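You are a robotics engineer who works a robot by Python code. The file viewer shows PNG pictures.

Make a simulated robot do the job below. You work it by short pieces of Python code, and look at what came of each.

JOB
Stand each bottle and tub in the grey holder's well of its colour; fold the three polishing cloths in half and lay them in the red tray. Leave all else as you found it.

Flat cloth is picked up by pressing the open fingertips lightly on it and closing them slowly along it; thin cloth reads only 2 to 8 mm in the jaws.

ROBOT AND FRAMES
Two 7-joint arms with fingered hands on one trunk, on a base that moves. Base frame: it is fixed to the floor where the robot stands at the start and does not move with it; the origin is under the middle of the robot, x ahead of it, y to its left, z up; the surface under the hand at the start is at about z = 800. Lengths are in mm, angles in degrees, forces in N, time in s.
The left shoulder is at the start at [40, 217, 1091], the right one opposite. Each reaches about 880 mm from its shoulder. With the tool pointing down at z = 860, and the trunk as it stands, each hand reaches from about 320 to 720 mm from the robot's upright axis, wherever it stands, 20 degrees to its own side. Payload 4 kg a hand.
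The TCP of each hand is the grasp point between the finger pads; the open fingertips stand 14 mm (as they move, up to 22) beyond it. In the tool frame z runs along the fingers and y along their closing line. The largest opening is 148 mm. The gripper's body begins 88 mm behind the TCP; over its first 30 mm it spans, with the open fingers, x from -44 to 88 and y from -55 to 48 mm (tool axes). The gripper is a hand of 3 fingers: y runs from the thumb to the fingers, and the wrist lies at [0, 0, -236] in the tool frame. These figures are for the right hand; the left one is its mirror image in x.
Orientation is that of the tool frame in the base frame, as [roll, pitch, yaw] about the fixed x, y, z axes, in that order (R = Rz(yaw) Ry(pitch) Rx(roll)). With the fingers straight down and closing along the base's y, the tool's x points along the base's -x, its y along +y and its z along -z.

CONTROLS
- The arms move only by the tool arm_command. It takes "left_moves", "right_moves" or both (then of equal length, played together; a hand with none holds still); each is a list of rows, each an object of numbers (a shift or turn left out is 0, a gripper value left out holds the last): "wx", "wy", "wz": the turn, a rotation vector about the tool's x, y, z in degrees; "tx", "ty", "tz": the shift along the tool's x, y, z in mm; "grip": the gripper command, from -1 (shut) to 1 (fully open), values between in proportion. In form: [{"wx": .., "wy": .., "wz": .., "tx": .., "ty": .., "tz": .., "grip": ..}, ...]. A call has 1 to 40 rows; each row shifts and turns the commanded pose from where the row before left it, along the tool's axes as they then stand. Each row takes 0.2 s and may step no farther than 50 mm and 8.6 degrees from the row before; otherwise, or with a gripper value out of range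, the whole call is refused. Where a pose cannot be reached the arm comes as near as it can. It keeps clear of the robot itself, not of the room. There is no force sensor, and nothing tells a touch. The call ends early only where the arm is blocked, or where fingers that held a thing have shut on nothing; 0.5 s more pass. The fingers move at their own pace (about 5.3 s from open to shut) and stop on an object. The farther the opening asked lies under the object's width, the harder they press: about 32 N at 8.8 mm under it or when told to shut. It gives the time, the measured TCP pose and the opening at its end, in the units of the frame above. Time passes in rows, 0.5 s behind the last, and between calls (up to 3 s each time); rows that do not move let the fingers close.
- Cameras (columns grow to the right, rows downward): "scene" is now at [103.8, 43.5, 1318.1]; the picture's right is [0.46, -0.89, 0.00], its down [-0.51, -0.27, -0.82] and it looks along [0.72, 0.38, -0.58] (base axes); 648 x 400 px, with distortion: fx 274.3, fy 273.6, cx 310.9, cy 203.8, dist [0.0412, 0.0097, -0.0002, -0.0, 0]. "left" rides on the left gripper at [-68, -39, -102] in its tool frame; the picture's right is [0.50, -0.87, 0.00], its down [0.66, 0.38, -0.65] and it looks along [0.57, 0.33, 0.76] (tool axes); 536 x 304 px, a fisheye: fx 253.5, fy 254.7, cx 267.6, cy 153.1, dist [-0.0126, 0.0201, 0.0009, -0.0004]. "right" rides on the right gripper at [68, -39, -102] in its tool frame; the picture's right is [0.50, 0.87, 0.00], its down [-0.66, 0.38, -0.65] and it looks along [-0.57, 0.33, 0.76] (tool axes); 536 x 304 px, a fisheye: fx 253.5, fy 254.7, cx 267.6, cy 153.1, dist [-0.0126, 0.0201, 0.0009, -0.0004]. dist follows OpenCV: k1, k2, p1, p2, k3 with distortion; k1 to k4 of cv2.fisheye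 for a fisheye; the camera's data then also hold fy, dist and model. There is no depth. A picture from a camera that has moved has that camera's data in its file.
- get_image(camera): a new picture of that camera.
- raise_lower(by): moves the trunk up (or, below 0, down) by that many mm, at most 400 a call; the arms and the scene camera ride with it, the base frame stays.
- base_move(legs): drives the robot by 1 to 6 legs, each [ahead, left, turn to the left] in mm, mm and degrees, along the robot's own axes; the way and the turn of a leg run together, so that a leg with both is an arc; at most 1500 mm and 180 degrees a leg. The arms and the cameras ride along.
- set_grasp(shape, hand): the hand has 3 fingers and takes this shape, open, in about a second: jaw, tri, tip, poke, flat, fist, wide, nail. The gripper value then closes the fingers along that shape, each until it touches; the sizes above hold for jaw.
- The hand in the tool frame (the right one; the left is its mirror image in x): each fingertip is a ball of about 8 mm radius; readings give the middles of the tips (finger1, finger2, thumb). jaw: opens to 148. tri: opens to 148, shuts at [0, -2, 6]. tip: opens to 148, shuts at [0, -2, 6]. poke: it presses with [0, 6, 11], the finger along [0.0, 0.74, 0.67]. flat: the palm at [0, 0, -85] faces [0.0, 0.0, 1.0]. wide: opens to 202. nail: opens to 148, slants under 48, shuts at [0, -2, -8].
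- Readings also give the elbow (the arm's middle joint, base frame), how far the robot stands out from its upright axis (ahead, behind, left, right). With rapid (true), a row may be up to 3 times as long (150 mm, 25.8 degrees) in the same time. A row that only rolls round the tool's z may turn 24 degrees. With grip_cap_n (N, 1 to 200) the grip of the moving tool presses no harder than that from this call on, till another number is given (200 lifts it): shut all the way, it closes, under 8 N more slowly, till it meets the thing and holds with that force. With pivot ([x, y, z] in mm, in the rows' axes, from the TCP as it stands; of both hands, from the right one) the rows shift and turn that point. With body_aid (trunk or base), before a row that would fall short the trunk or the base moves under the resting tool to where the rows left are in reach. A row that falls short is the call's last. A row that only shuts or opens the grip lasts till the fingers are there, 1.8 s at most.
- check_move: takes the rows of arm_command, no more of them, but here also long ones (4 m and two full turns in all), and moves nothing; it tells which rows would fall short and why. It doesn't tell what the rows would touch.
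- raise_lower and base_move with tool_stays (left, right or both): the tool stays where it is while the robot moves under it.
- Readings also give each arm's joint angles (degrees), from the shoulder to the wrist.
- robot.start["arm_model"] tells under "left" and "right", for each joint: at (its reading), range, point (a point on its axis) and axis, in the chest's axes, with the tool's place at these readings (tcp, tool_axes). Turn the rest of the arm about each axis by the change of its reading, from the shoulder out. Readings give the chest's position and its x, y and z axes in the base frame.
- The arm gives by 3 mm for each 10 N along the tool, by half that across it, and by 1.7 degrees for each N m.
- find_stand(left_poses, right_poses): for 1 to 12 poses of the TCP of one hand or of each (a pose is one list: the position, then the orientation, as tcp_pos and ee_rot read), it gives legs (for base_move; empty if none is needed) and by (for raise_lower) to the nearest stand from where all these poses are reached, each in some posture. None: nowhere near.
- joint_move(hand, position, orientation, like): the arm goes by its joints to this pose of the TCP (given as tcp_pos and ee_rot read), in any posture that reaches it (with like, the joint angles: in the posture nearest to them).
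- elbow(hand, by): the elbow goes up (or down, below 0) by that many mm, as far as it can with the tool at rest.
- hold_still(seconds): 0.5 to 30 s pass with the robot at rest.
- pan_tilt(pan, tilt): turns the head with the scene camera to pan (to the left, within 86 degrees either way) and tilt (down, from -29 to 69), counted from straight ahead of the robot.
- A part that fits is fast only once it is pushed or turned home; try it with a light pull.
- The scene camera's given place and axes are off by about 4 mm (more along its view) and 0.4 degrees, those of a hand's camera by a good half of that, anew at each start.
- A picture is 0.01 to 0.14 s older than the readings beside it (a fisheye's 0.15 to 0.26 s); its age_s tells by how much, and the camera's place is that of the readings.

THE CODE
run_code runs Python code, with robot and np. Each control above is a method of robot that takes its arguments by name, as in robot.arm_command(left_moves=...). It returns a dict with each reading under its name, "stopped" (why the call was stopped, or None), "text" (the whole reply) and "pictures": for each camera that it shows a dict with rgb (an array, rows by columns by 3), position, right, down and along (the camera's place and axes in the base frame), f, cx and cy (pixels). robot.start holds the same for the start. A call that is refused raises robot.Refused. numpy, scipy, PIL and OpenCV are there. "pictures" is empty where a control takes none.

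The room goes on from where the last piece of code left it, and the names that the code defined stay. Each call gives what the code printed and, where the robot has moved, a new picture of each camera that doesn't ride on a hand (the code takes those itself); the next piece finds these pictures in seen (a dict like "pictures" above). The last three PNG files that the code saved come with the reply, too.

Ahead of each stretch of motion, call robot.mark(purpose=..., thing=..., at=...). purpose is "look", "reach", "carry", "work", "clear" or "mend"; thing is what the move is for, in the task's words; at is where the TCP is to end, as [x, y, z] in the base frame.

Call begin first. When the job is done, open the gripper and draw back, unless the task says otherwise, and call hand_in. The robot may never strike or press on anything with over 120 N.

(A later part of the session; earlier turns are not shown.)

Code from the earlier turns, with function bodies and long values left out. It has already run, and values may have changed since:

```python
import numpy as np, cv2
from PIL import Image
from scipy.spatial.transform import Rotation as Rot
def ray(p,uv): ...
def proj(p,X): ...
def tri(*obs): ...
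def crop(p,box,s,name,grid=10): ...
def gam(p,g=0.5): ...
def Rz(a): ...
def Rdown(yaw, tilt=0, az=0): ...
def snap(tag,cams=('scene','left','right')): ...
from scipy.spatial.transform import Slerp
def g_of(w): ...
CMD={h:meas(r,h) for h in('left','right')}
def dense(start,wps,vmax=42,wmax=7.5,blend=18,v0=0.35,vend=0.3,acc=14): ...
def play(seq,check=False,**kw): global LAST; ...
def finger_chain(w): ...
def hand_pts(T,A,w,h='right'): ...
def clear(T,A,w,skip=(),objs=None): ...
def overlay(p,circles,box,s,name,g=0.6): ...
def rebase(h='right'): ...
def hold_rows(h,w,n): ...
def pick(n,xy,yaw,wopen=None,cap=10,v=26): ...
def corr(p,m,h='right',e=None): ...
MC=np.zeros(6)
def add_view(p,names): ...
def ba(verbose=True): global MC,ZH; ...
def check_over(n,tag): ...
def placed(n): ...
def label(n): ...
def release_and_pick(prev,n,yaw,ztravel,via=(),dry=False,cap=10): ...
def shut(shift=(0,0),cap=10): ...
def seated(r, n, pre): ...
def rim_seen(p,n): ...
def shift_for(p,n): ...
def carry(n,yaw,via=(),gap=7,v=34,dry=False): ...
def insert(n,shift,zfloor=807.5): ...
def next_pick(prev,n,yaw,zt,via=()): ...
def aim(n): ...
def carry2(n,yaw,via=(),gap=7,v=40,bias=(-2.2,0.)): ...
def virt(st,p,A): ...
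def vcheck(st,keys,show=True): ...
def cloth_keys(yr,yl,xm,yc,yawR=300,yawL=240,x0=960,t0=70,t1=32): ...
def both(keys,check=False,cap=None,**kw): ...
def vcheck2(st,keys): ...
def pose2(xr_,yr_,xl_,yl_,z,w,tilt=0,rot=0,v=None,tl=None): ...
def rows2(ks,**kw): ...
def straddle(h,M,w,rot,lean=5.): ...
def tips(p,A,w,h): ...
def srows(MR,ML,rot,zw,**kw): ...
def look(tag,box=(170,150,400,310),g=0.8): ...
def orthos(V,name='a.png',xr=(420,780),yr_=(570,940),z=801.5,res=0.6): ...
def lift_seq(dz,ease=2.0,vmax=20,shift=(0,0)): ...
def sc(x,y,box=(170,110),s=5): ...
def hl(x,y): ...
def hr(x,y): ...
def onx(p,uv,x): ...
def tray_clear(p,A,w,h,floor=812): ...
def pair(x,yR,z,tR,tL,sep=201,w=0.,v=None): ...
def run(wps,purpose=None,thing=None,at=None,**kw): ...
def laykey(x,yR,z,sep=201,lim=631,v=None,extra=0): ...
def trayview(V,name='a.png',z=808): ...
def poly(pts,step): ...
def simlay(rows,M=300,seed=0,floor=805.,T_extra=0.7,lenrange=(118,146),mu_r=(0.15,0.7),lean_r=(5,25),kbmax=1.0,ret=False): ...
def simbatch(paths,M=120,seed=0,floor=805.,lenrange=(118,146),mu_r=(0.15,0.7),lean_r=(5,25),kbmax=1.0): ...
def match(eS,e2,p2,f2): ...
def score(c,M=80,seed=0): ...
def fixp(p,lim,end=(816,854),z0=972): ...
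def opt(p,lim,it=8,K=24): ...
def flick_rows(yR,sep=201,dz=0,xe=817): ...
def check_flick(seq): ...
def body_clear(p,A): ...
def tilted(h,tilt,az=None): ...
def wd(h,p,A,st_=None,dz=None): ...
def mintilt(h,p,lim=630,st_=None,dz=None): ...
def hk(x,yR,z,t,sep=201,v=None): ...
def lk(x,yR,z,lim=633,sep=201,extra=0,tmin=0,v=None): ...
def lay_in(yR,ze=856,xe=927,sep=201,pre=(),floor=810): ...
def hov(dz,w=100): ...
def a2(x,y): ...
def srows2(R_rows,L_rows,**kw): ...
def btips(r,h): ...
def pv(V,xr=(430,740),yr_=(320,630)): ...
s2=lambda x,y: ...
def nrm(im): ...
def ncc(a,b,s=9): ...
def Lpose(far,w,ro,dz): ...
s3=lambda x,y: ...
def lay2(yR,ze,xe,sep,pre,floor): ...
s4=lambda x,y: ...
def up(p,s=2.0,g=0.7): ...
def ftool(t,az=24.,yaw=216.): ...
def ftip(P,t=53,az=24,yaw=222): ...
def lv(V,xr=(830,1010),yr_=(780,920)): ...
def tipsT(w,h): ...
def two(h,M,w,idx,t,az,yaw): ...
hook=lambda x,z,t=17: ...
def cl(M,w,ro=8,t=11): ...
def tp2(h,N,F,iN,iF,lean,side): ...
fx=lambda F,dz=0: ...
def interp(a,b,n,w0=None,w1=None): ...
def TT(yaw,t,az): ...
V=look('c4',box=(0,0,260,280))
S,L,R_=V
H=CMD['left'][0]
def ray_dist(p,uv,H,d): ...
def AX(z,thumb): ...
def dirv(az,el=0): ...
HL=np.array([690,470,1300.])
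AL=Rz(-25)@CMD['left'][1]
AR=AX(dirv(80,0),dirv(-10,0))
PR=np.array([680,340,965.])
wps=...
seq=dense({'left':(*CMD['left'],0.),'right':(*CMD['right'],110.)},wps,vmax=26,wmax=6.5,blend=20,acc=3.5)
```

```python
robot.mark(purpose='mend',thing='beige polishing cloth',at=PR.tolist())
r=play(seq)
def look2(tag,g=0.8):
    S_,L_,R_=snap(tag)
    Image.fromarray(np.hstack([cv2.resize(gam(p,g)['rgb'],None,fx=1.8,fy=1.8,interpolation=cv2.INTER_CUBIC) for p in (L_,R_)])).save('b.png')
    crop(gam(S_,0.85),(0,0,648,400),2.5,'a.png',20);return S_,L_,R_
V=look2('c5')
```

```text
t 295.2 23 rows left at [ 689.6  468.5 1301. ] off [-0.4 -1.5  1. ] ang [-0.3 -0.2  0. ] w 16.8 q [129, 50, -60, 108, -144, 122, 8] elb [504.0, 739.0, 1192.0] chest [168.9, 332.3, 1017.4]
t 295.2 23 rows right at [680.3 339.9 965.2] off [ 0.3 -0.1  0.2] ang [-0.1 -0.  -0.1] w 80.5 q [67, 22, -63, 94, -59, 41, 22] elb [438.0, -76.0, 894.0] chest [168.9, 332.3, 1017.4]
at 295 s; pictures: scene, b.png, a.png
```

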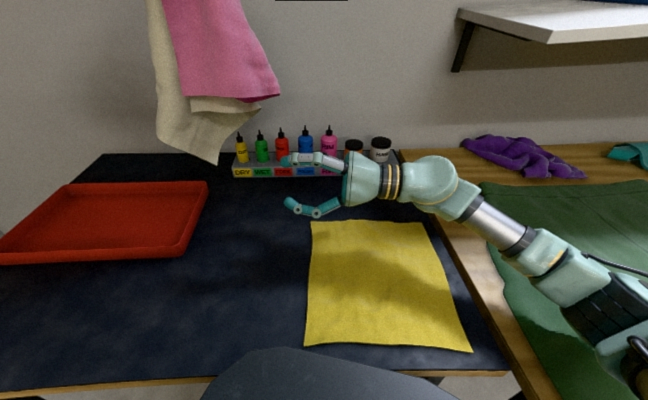

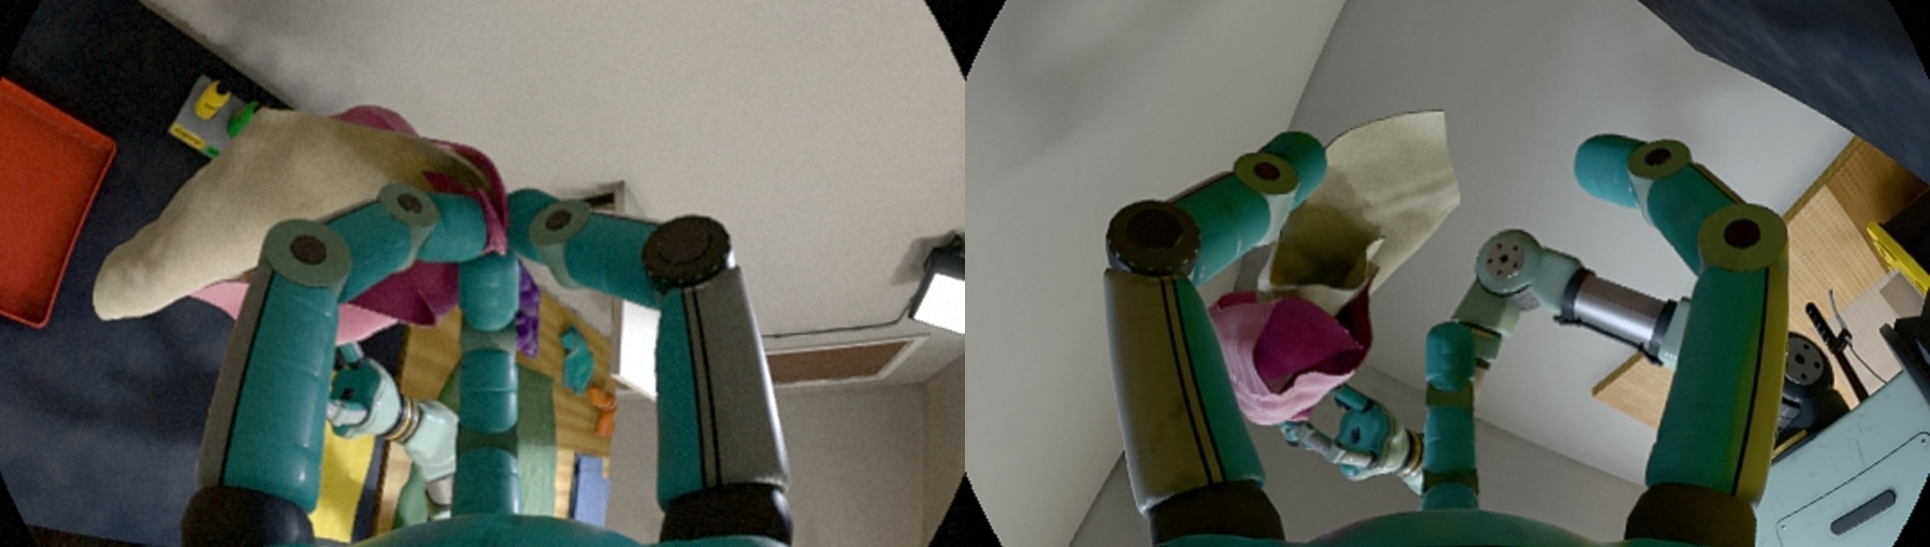

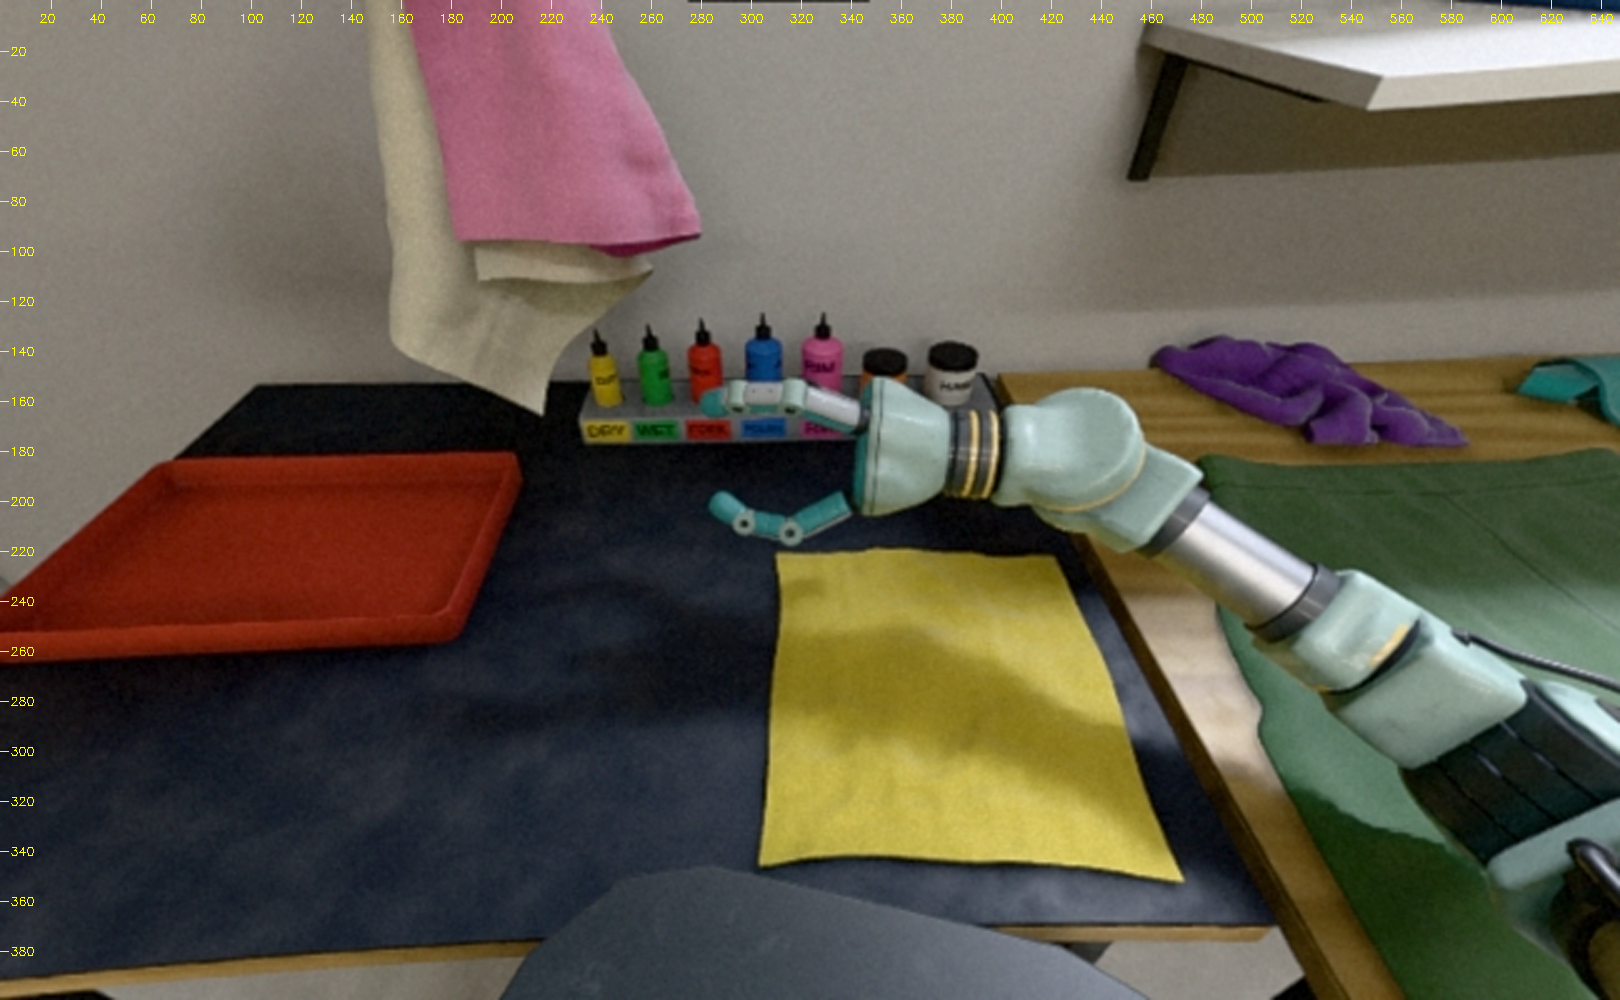

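```python
S,L,R_=V
crop(gam(R_,0.6),(120,40,300,260),6,'b.png',20)
crop(gam(S,0.8),(130,0,300,180),7,'a.png',10)
crop(gam(L,0.6),(30,40,330,220),5,'c.png',20)
```

```text
at 295 s; pictures: b.png, a.png, c.png
```

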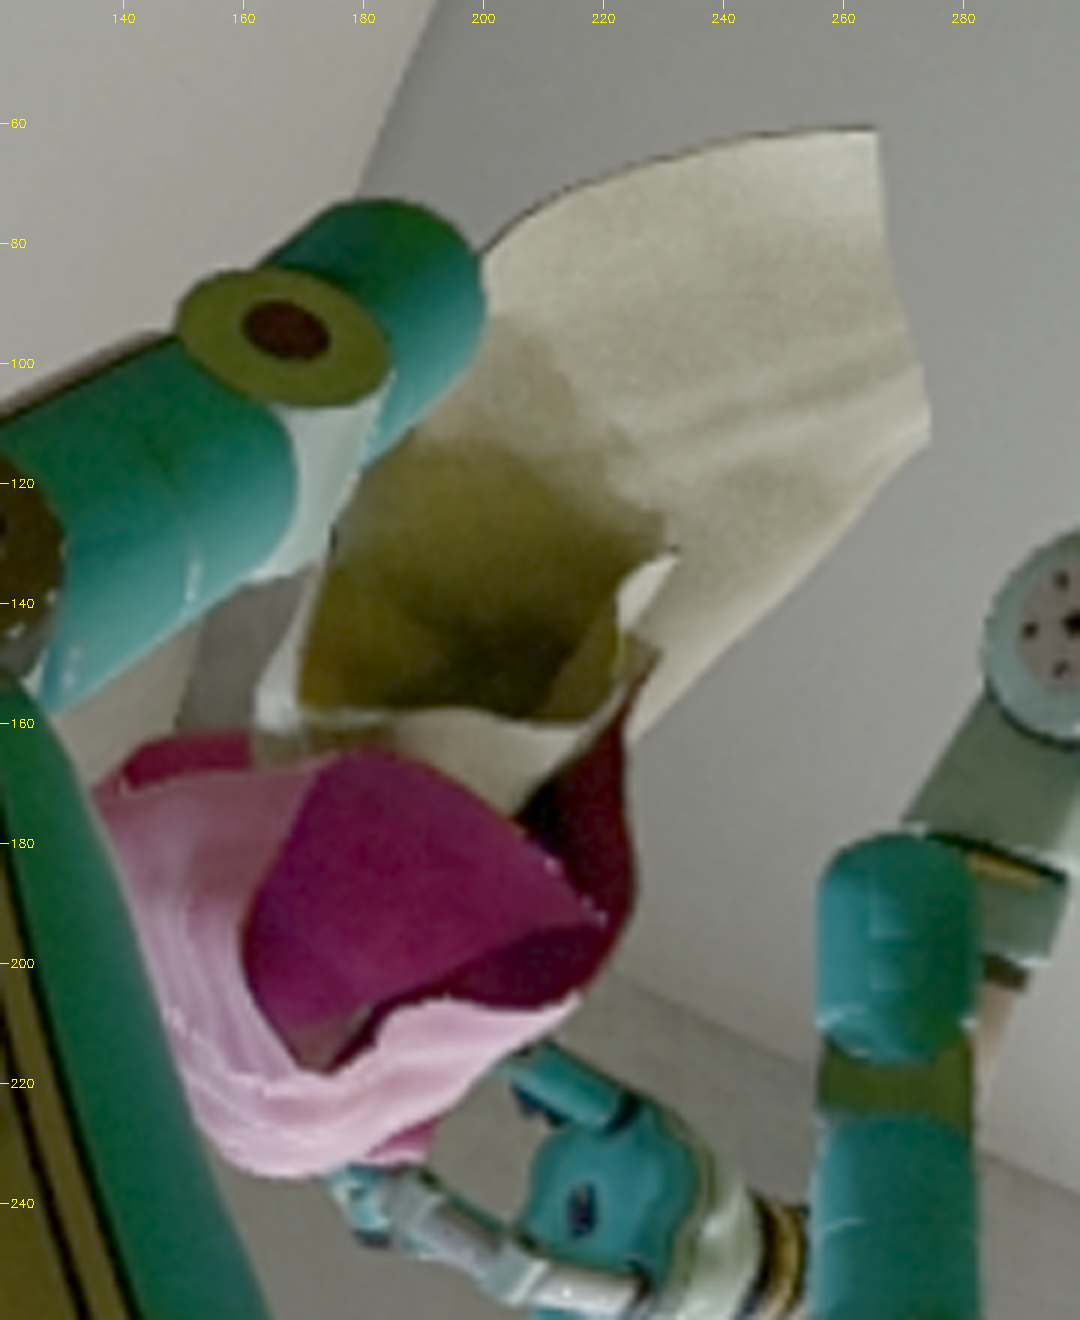

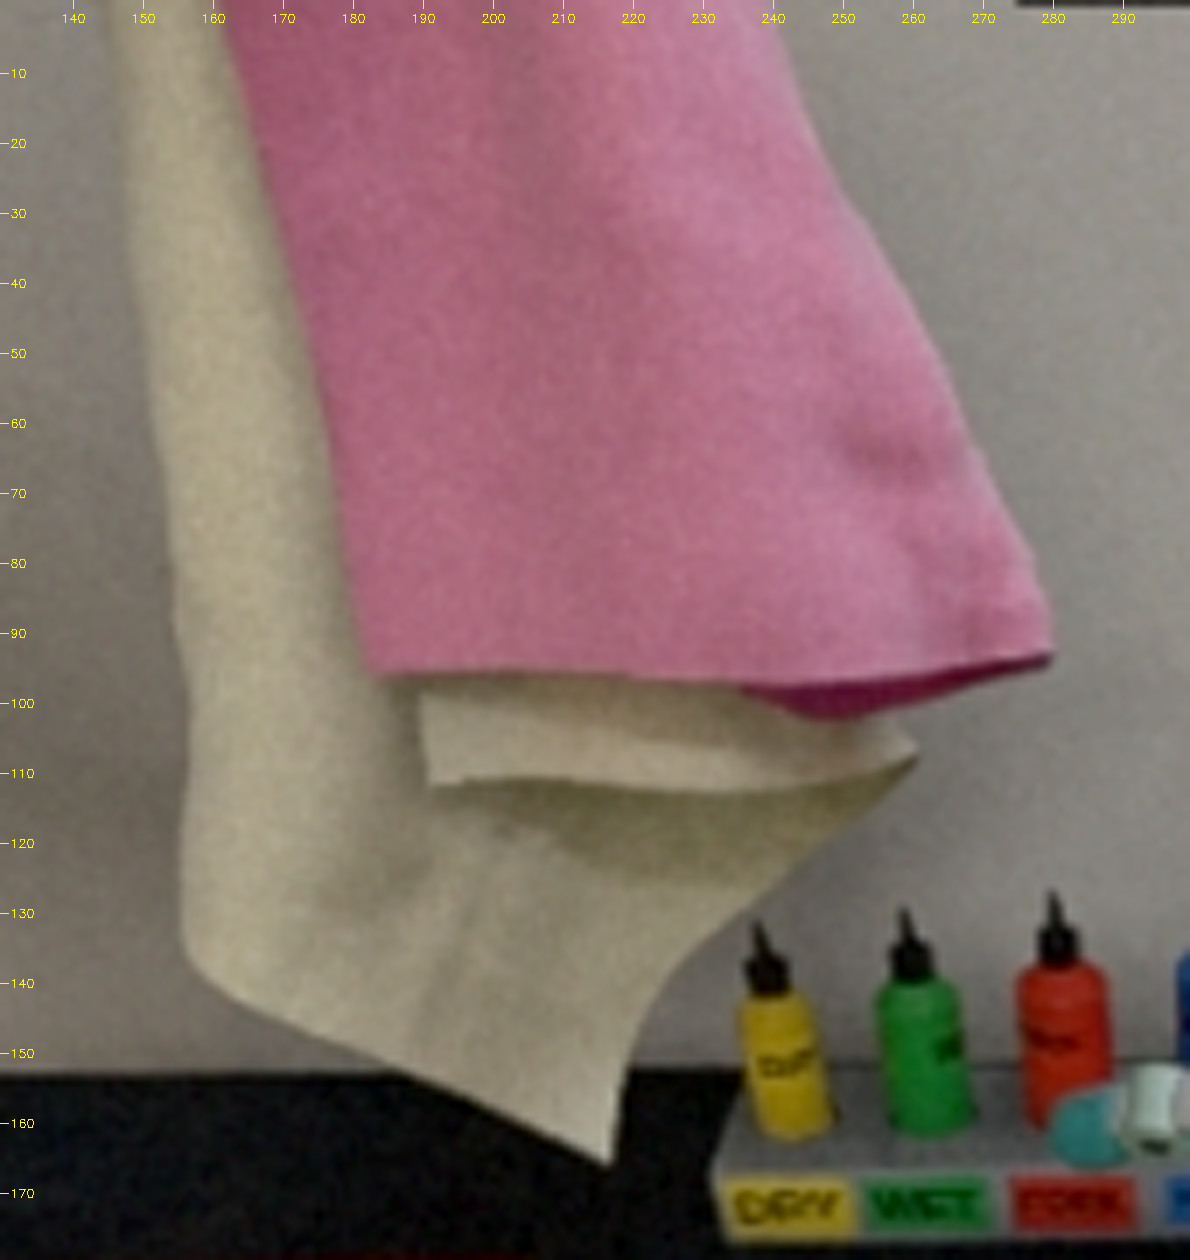

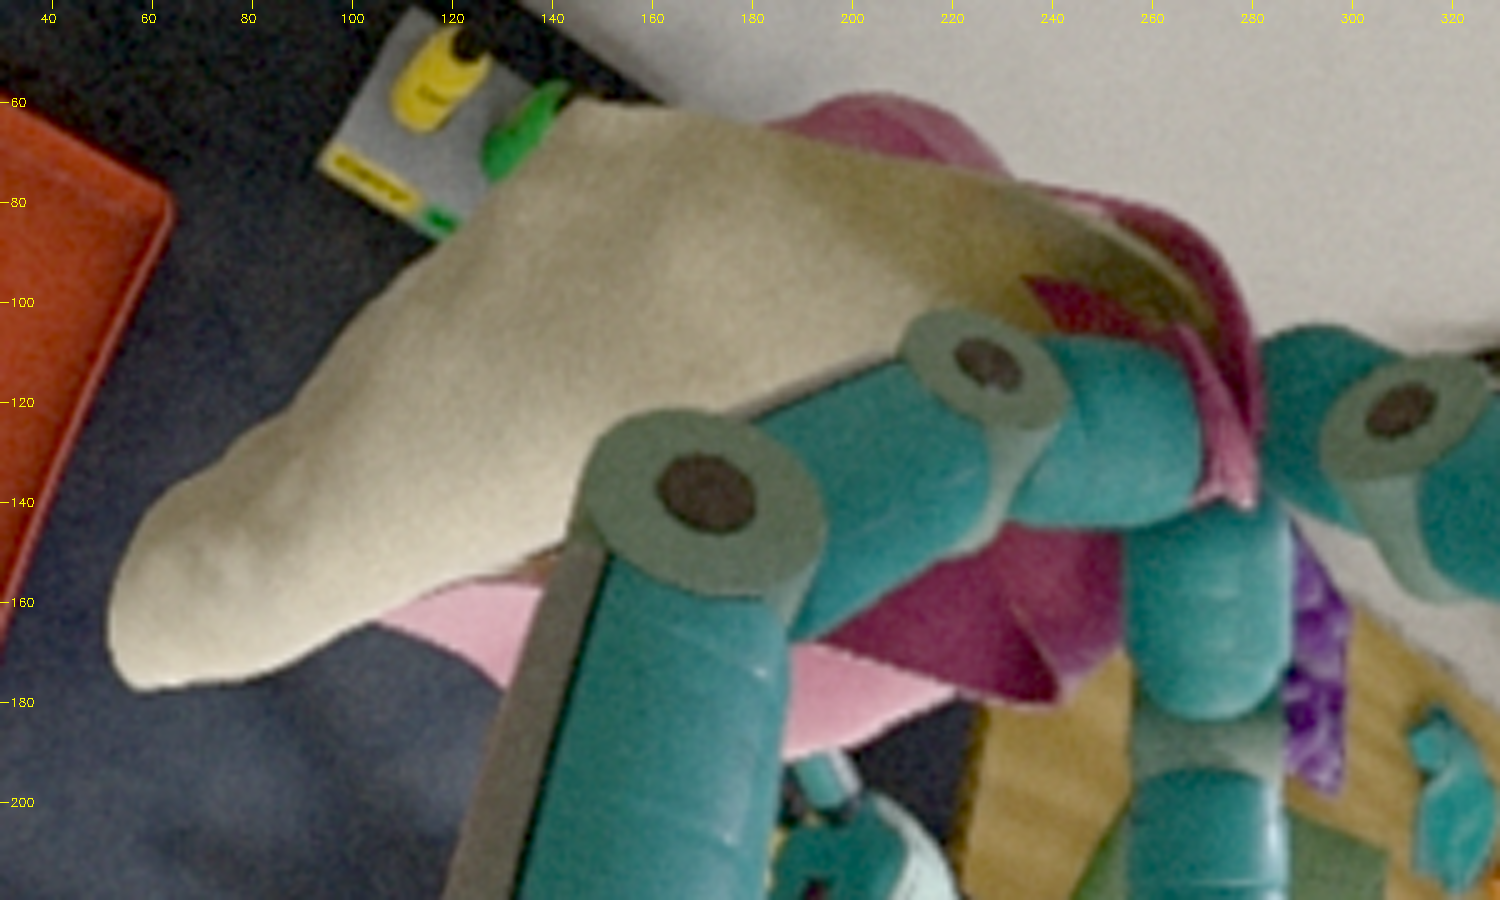

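```python
Rc=corr(R_,MC)
def epi(p1,uv1,p2,poly):
    """3D point on the ray of uv1 in p1 whose image in p2 lies nearest the polyline"""
    u=ray(p1,np.array(uv1,float));u/=np.linalg.norm(u);o=np.array(p1['position']);X=o+np.arange(150,900,0.5)[:,None]*u;q=proj(p2,X)
    poly=np.array(poly,float);D=np.vstack([np.linspace(a,b,60) for a,b in zip(poly[:-1],poly[1:])]);d=np.linalg.norm(q[:,None]-D[None],axis=2).min(1);i=d.argmin();return X[i].round(1),round(d[i],1)
for cam in (R_,Rc): print(tri((S,np.array([216.5,165.8])),(cam,np.array([265.3,61.0]))))
e1=[(265.3,61),(250,60.7),(235,64),(220,69),(208,75),(200,81)];e2=[(265.3,61),(267,80),(271,97),(274.3,111)]
for uv in ((217.5,157),(219.5,149),(224,140)): print('BC edge',epi(S,uv,Rc,e1))
for uv in ((208,162),(198,157.5),(185,151.5),(170,145)): print('CD edge',epi(S,uv,Rc,e2))
print('beige B',tri((S,np.array([190.7,111.5])),(Rc,np.array([232.3,130.8]))),'pink B',tri((S,np.array([182,95.8])),(Rc,np.array([229,148]))))
```

```text
(array([700.1, 474.7, 972.7]), [[0.1, -0.6], [1.0, -0.4]])
(array([701.2, 474.6, 973.1]), [[0.2, -1.1], [1.9, -0.8]])
BC edge (array([713.7, 474.1, 981.4]), np.float64(0.2))
BC edge (array([725.1, 470.9, 991.1]), np.float64(0.2))
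BC edge (array([ 737.1,  462.9, 1002.6]), np.float64(0.1))
CD edge (array([701.8, 488.7, 978.5]), np.float64(1.0))
CD edge (array([697.5, 501.6, 990.4]), np.float64(0.1))
CD edge (array([ 689.4,  516. , 1006.8]), np.float64(0.1))
CD edge (array([ 674.8,  528.5, 1026.6]), np.float64(0.0))
beige B (array([ 692.4,  487.7, 1074.2]), [[0.5, -1.1], [1.2, -0.8]]) pink B (array([ 684.4,  489.3, 1100.5]), [[0.8, -1.6], [1.6, -1.1]])
at 295 s; pictures: none, as the robot has not moved
```

```python
G=np.array([712,486,992.]);zz=dirv(95,10);AG=AX(zz,dirv(0,5));PG=G-6*zz
seq=dense({'right':(*CMD['right'],80.)},[{'right':(PG-60*zz+[0,0,-4],AG,70.)},{'right':(PG,AG,56.),'v':14}],vmax=26,wmax=6,blend=15,acc=5)
print(tips(PG,AG,56,'right'),wd('right',PG,AG))
c=play(seq,check=True)
robot.mark(purpose='mend',thing='beige polishing cloth',at=PG.round().tolist())
r=play(seq)
V=look2('c6');crop(gam(V[0],0.8),(130,40,330,220),6,'a.png',10);crop(gam(V[2],0.7),(120,20,420,260),4,'b.png',20)
```

```text
[[ 696.8  490.4  959.7]
 [ 691.5  479.1 1020.8]
 [ 747.7  488.5  995.6]] 603.6129846704262
12 rows; every row is in reach
right fingertips at the last pose, as now bent (base frame): [[691.0, 491.0, 950.0], [684.0, 476.0, 1030.0], [760.0, 488.0, 998.0]]
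t 299.0 12 rows right at [712.2 478.7 990.8] off [-0.3 -1.4 -0.2] ang [0.1 0.2 0.1] w 56.3 q [69, -7, -57, 56, -54, 66, -14] elb [497.0, 98.0, 903.0] chest [169.3, 333.2, 1017.4]
at 299 s; pictures: scene, a.png, b.png
```

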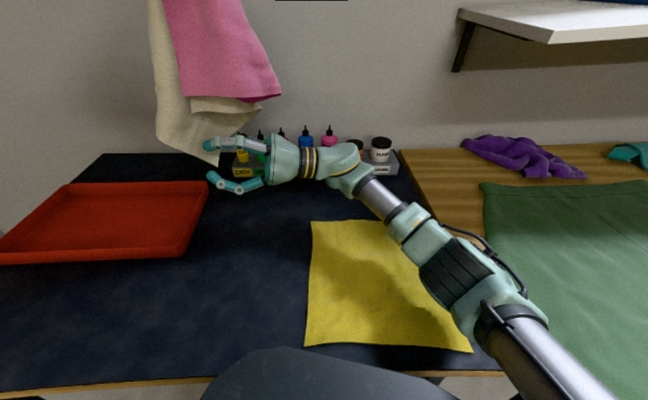

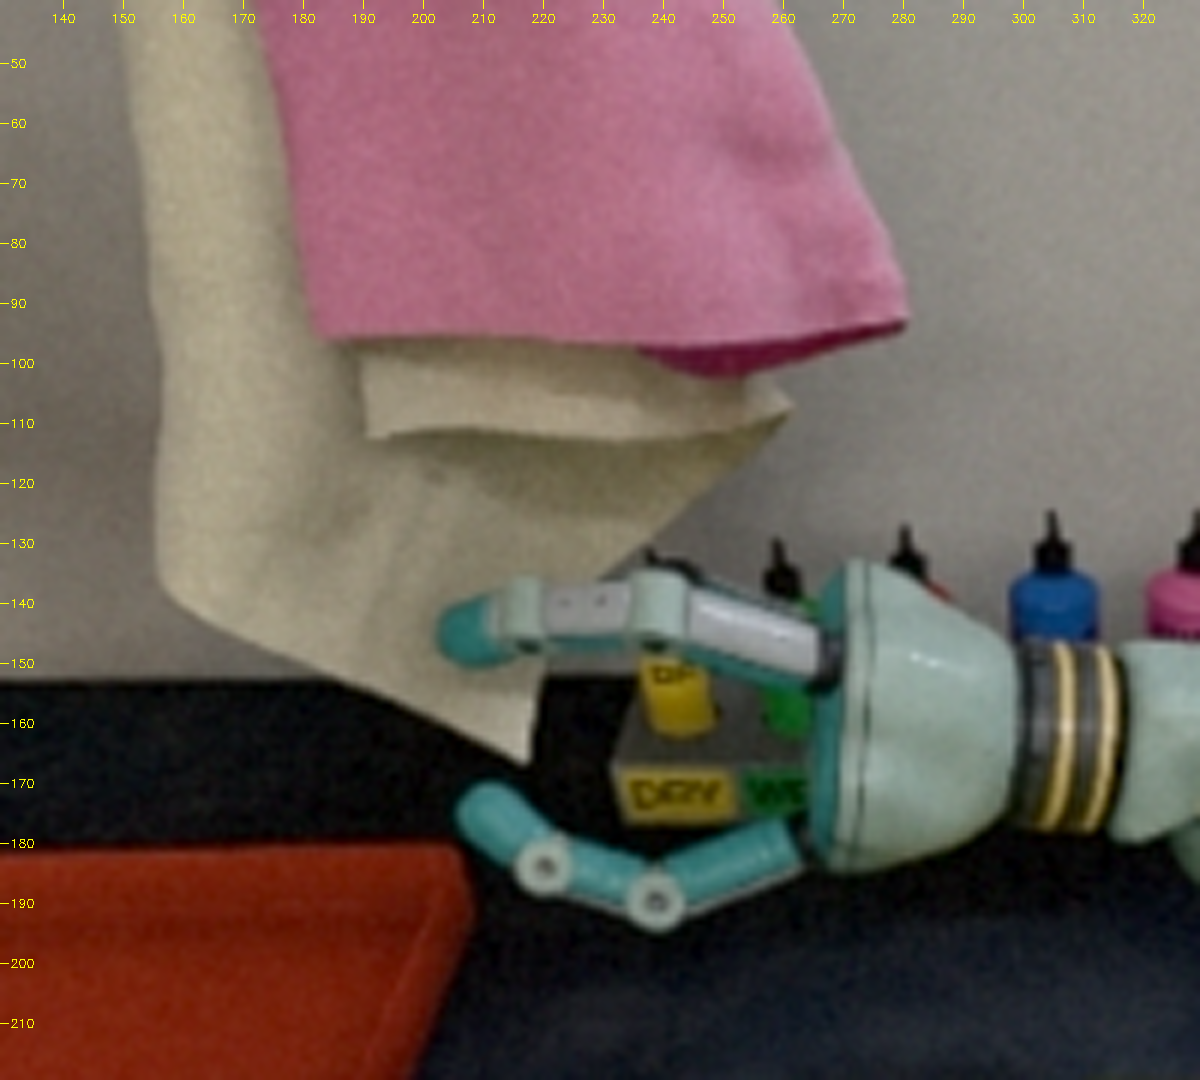

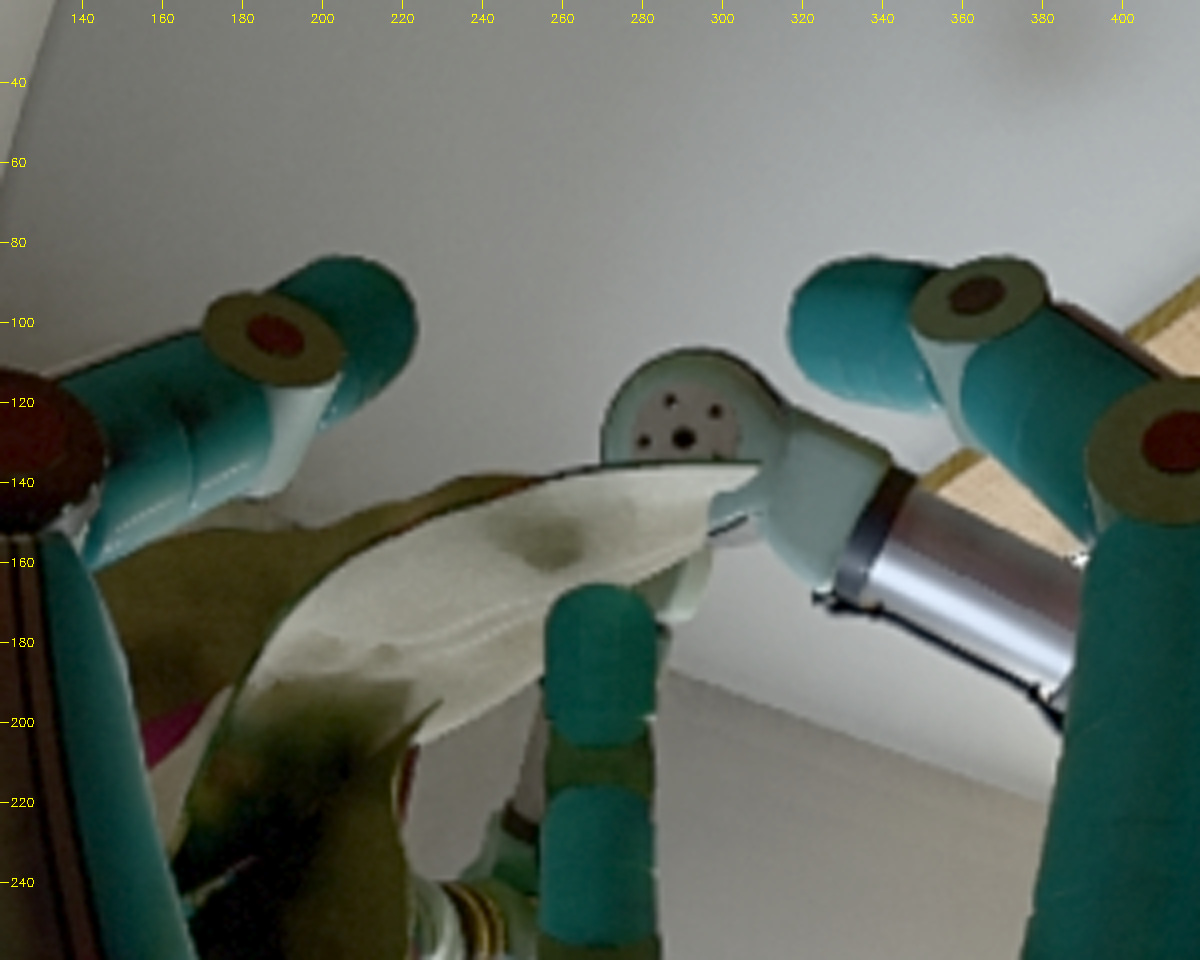

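```python
PG2=PG+6*zz+[2,0,1]
seq={'right':interp((PG,AG,56.),(PG2,AG,30.),4)+[(PG2,AG,0.)]}
robot.mark(purpose='mend',thing='beige polishing cloth',at=PG2.round().tolist())
r=play(seq,grip_cap_n=25);print(r['right_fingertips'],r['left_grip_width'])
V=look2('c7');crop(gam(V[0],0.8),(130,40,330,220),6,'a.png',10);crop(gam(V[2],0.7),(120,20,420,260),4,'b.png',20)
```

```text
t 302.1 5 rows right at [713.2 484.7 993. ] off [-0.8 -1.3  0. ] ang [0.1 0.2 0.1] w 0.0 q [69, -8, -57, 55, -54, 66, -14] elb [498.0, 104.0, 905.0] chest [169.3, 333.2, 1017.4]
[[5.8, 3.7, 7.8], [-8.5, 3.9, 8.2], [-0.4, -7.9, 7.2]] 16.8
at 302 s; pictures: scene, a.png, b.png
```

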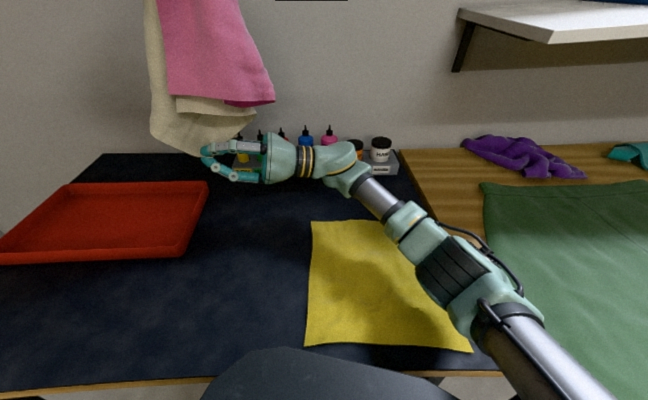

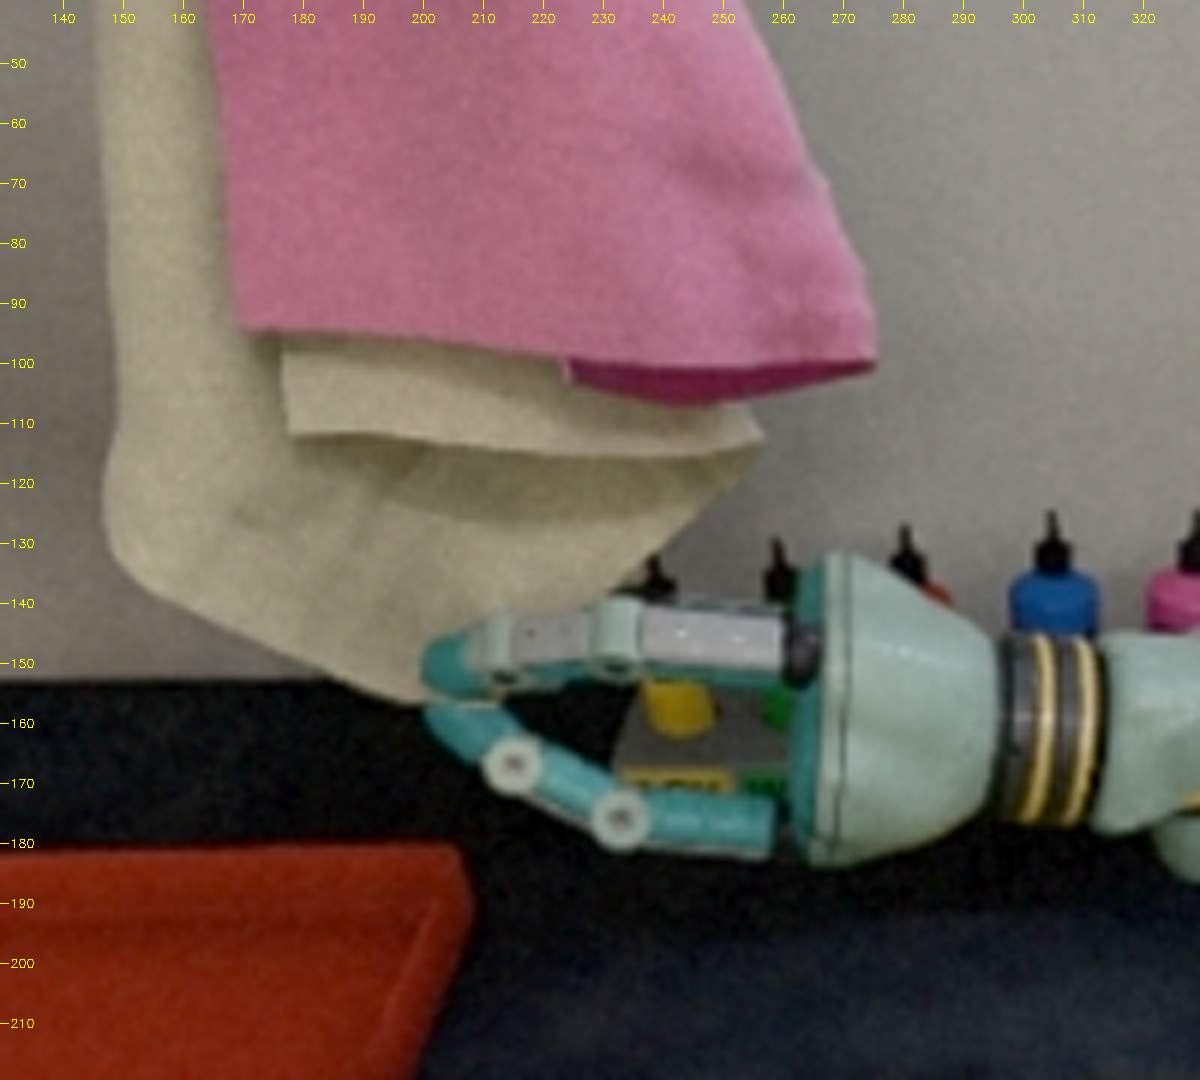

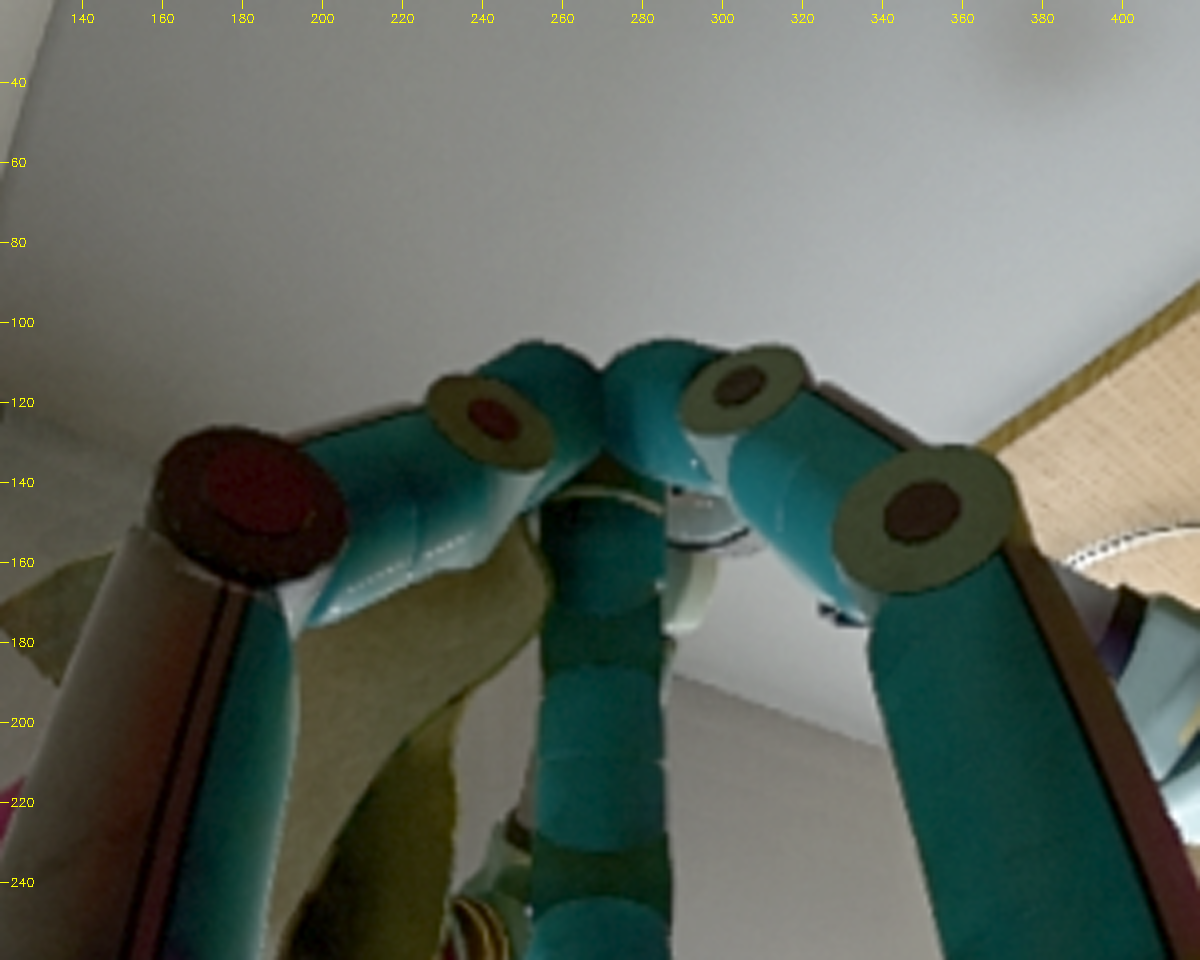

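```python
def HP(az,tilt,roll):
    """tool points to azimuth az, tilt from straight down; thumb turned by roll from the top (+ to the right)"""
    z=dirv(az,tilt-90);up=dirv(az,tilt);rt=np.cross(z,up);return AX(z,up*np.cos(np.radians(roll))+rt*np.sin(np.radians(roll)))
print(np.degrees(Rot.from_matrix(HP(95,100,85)@AG.T).magnitude()))
K1={'left':(np.array([770,450,1250.]),Rdown(320,45,-5),0.),'right':(np.array([605,435,1050.]),HP(80,85,45),0.)}
K2={'left':(np.array([800,390,1165.]),Rdown(370,28,-5),0.),'right':(np.array([625,205,1100.]),HP(60,70,-15),0.)}
K3={'left':(np.array([800,470,1000.]),Rdown(390,15,0),0.),'right':(np.array([660,270,1120.]),HP(52,66,-45),0.)}
K4={'left':(np.array([795,578,848.]),Rdown(400,12,0),0.),'right':(np.array([715,425,1095.]),HP(48,65,-60),0.)}
st0={h:(*CMD[h],0.) for h in('left','right')}
seq=dense(st0,[K1,K2],vmax=28,wmax=6.5,blend=20,acc=4)
print([int(np.linalg.norm(a[0]-b[0])) for a,b in zip(seq['left'],seq['right'])],[int(max(wd(h,p,A) for p,A,_ in seq[h])) for h in seq])
c=play(seq,check=True)
seqall=dense(st0,[K1,K2,K3,K4],vmax=45,wmax=8,blend=20,acc=10);c=play(seqall,check=True)
```

```text
0.8059307750974785
[305, 301, 296, 290, 283, 275, 268, 262, 258, 256, 255, 256, 256, 252, 246, 241, 238, 237, 238, 241, 244, 248, 252, 256, 259, 261, 262] [574, 602]
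27 rows; every row is in reach
left fingertips at the last pose, as now bent (base frame): [[794.0, 386.0, 1162.0], [807.0, 387.0, 1168.0], [800.0, 401.0, 1161.0]]
right fingertips at the last pose, as now bent (base frame): [[633.0, 206.0, 1096.0], [621.0, 211.0, 1091.0], [627.0, 213.0, 1105.0]]
30 rows; every row is in reach
left fingertips at the last pose, as now bent (base frame): [[791.0, 571.0, 847.0], [802.0, 580.0, 849.0], [788.0, 587.0, 843.0]]
right fingertips at the last pose, as now bent (base frame): [[724.0, 426.0, 1095.0], [716.0, 426.0, 1083.0], [714.0, 434.0, 1096.0]]
at 304 s; pictures: scene
```

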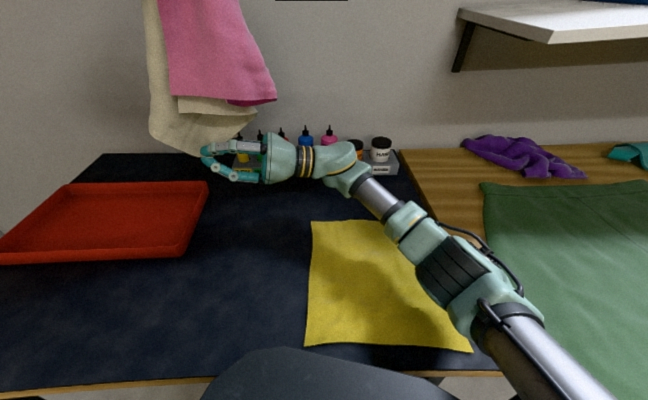

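```python
robot.mark(purpose='mend',thing='pink and beige polishing cloths',at=K2['left'][0].tolist())
r=play(seq)
V=look2('c8')
```

```text
t 310.6 27 rows left at [ 799.3  388.7 1166.1] off [-0.7 -1.3  1.1] ang [ 0.3 -0.1 -0.2] w 16.8 q [126, 26, -84, 66, -140, 132, 105] elb [556.0, 593.0, 1220.0] chest [169.0, 331.0, 1017.2]
t 310.6 27 rows right at [ 623.7  203.6 1100.4] off [-1.3 -1.4  0.4] ang [ 0. -0. -0.] w 0.0 q [100, 46, -70, 114, -82, 48, -30] elb [350.0, -189.0, 1074.0] chest [169.0, 331.0, 1017.2]
at 311 s; pictures: scene, b.png, a.png
```

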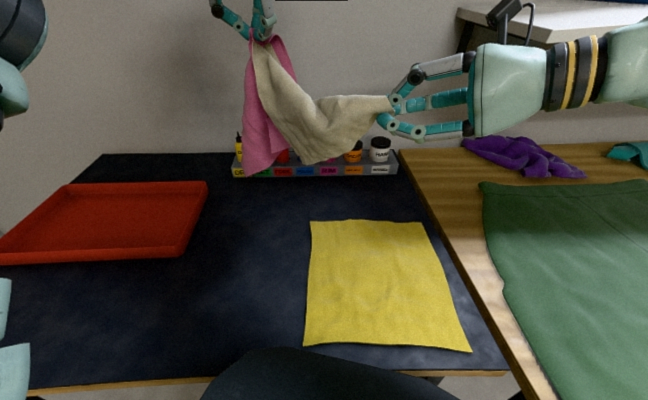

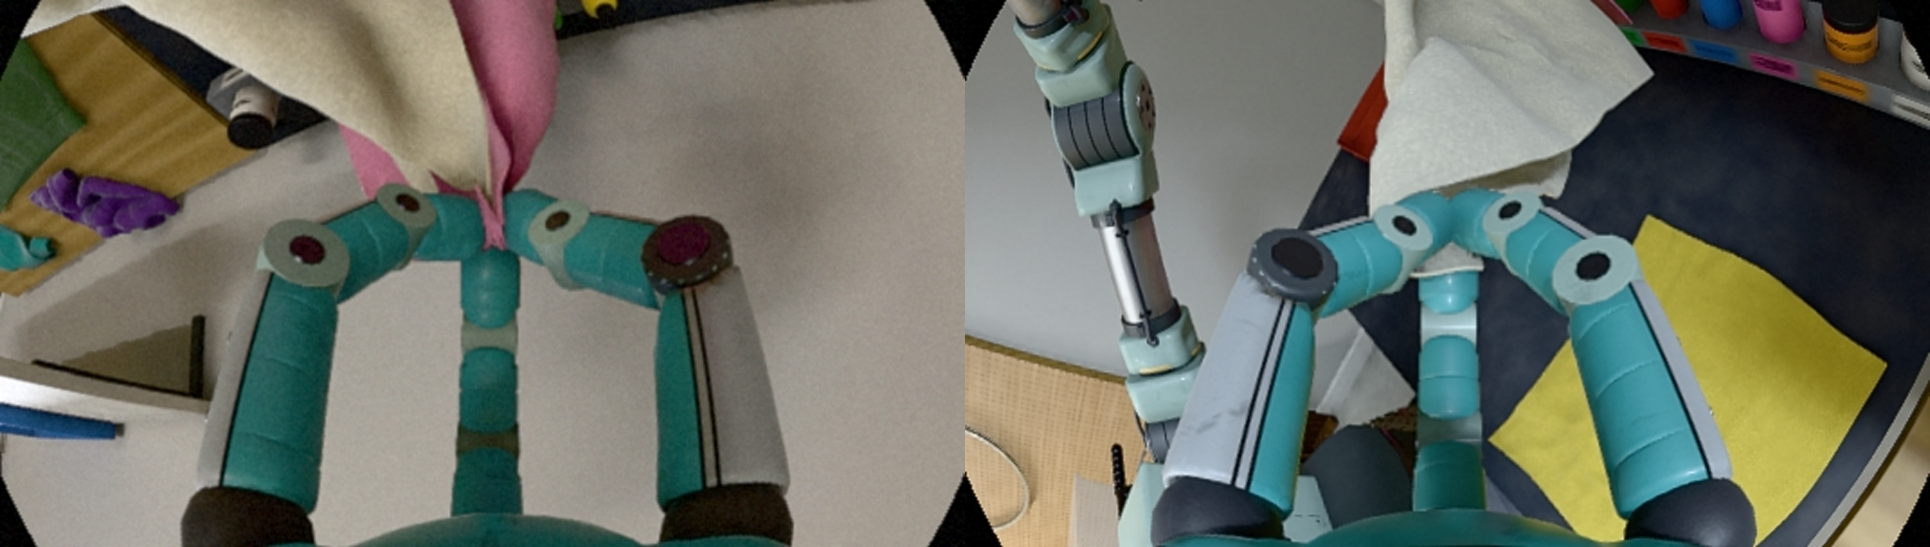

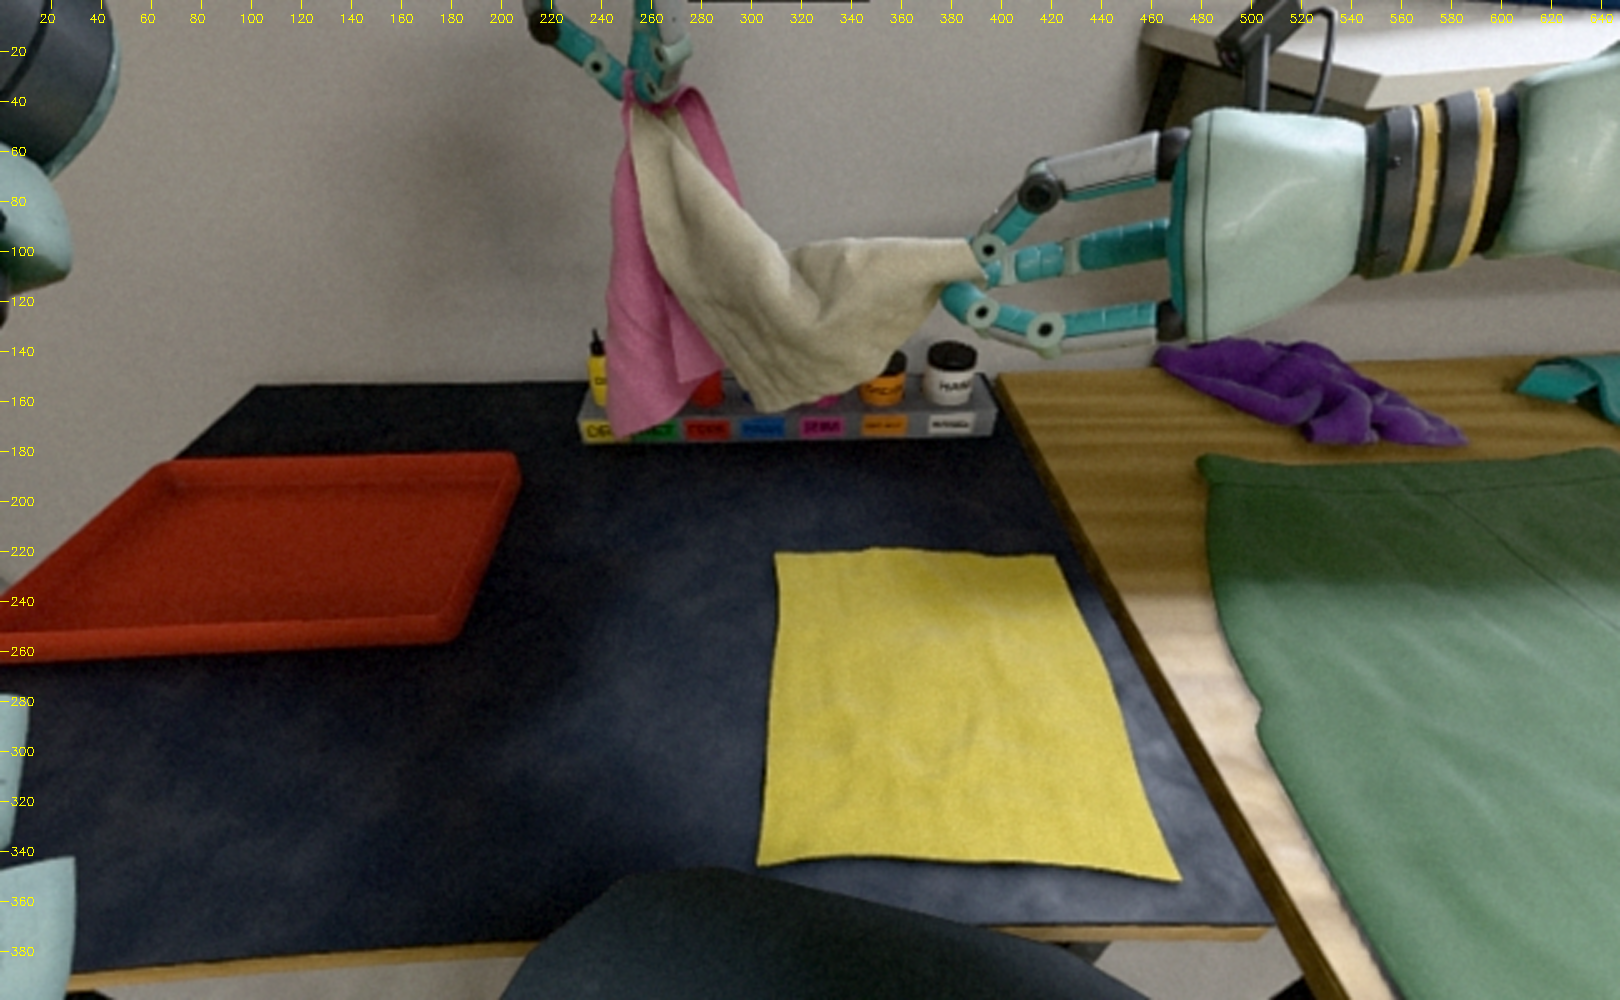

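```python
K3={'left':(np.array([795,395,1055.]),Rdown(385,18,0),0.),'right':(np.array([640,200,1100.]),HP(55,68,-35),0.)}
K3b={'left':(np.array([790,490,935.]),Rdown(395,14,0),0.),'right':(np.array([670,305,1110.]),HP(52,66,-50),0.)}
K4={'left':(np.array([788,578,849.]),Rdown(400,12,0),0.),'right':(np.array([705,425,1085.]),HP(48,65,-60),0.)}
st0={h:(*CMD[h],0.) for h in('left','right')}
seq=dense(st0,[K3,K3b,K4],vmax=26,wmax=6.5,blend=18,acc=4)
print([int(np.linalg.norm(a[0]-b[0])) for a,b in zip(seq['left'],seq['right'])],[int(max(wd(h,p,A) for p,A,_ in seq[h])) for h in seq])
print(min(tray_clear(p,A,17,'left',804) for p,A,_ in seq['left']),[tray_clear(*K4['left'][:2],w,'left',804) for w in (17,35,50)],tips(*K4['left'][:2],45,'left'))
c=play(seq,check=True)
crop(gam(V[0],0.8),(220,20,400,190),7,'a.png',10)
```

```text
[261, 258, 255, 252, 251, 250, 252, 253, 255, 259, 265, 272, 279, 281, 283, 285, 286, 288, 290, 291, 292, 293] [573, 471]
-0.8 [-0.8, 5.3, 9.2] [[779.  549.3 841. ]
 [818.6 583.3 849.4]
 [770.1 601.4 839.1]]
22 rows; every row is in reach
left fingertips at the last pose, as now bent (base frame): [[785.0, 570.0, 847.0], [795.0, 580.0, 850.0], [782.0, 586.0, 844.0]]
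right fingertips at the last pose, as now bent (base frame): [[714.0, 427.0, 1086.0], [706.0, 427.0, 1073.0], [705.0, 434.0, 1086.0]]
at 312 s; pictures: scene, a.png
```

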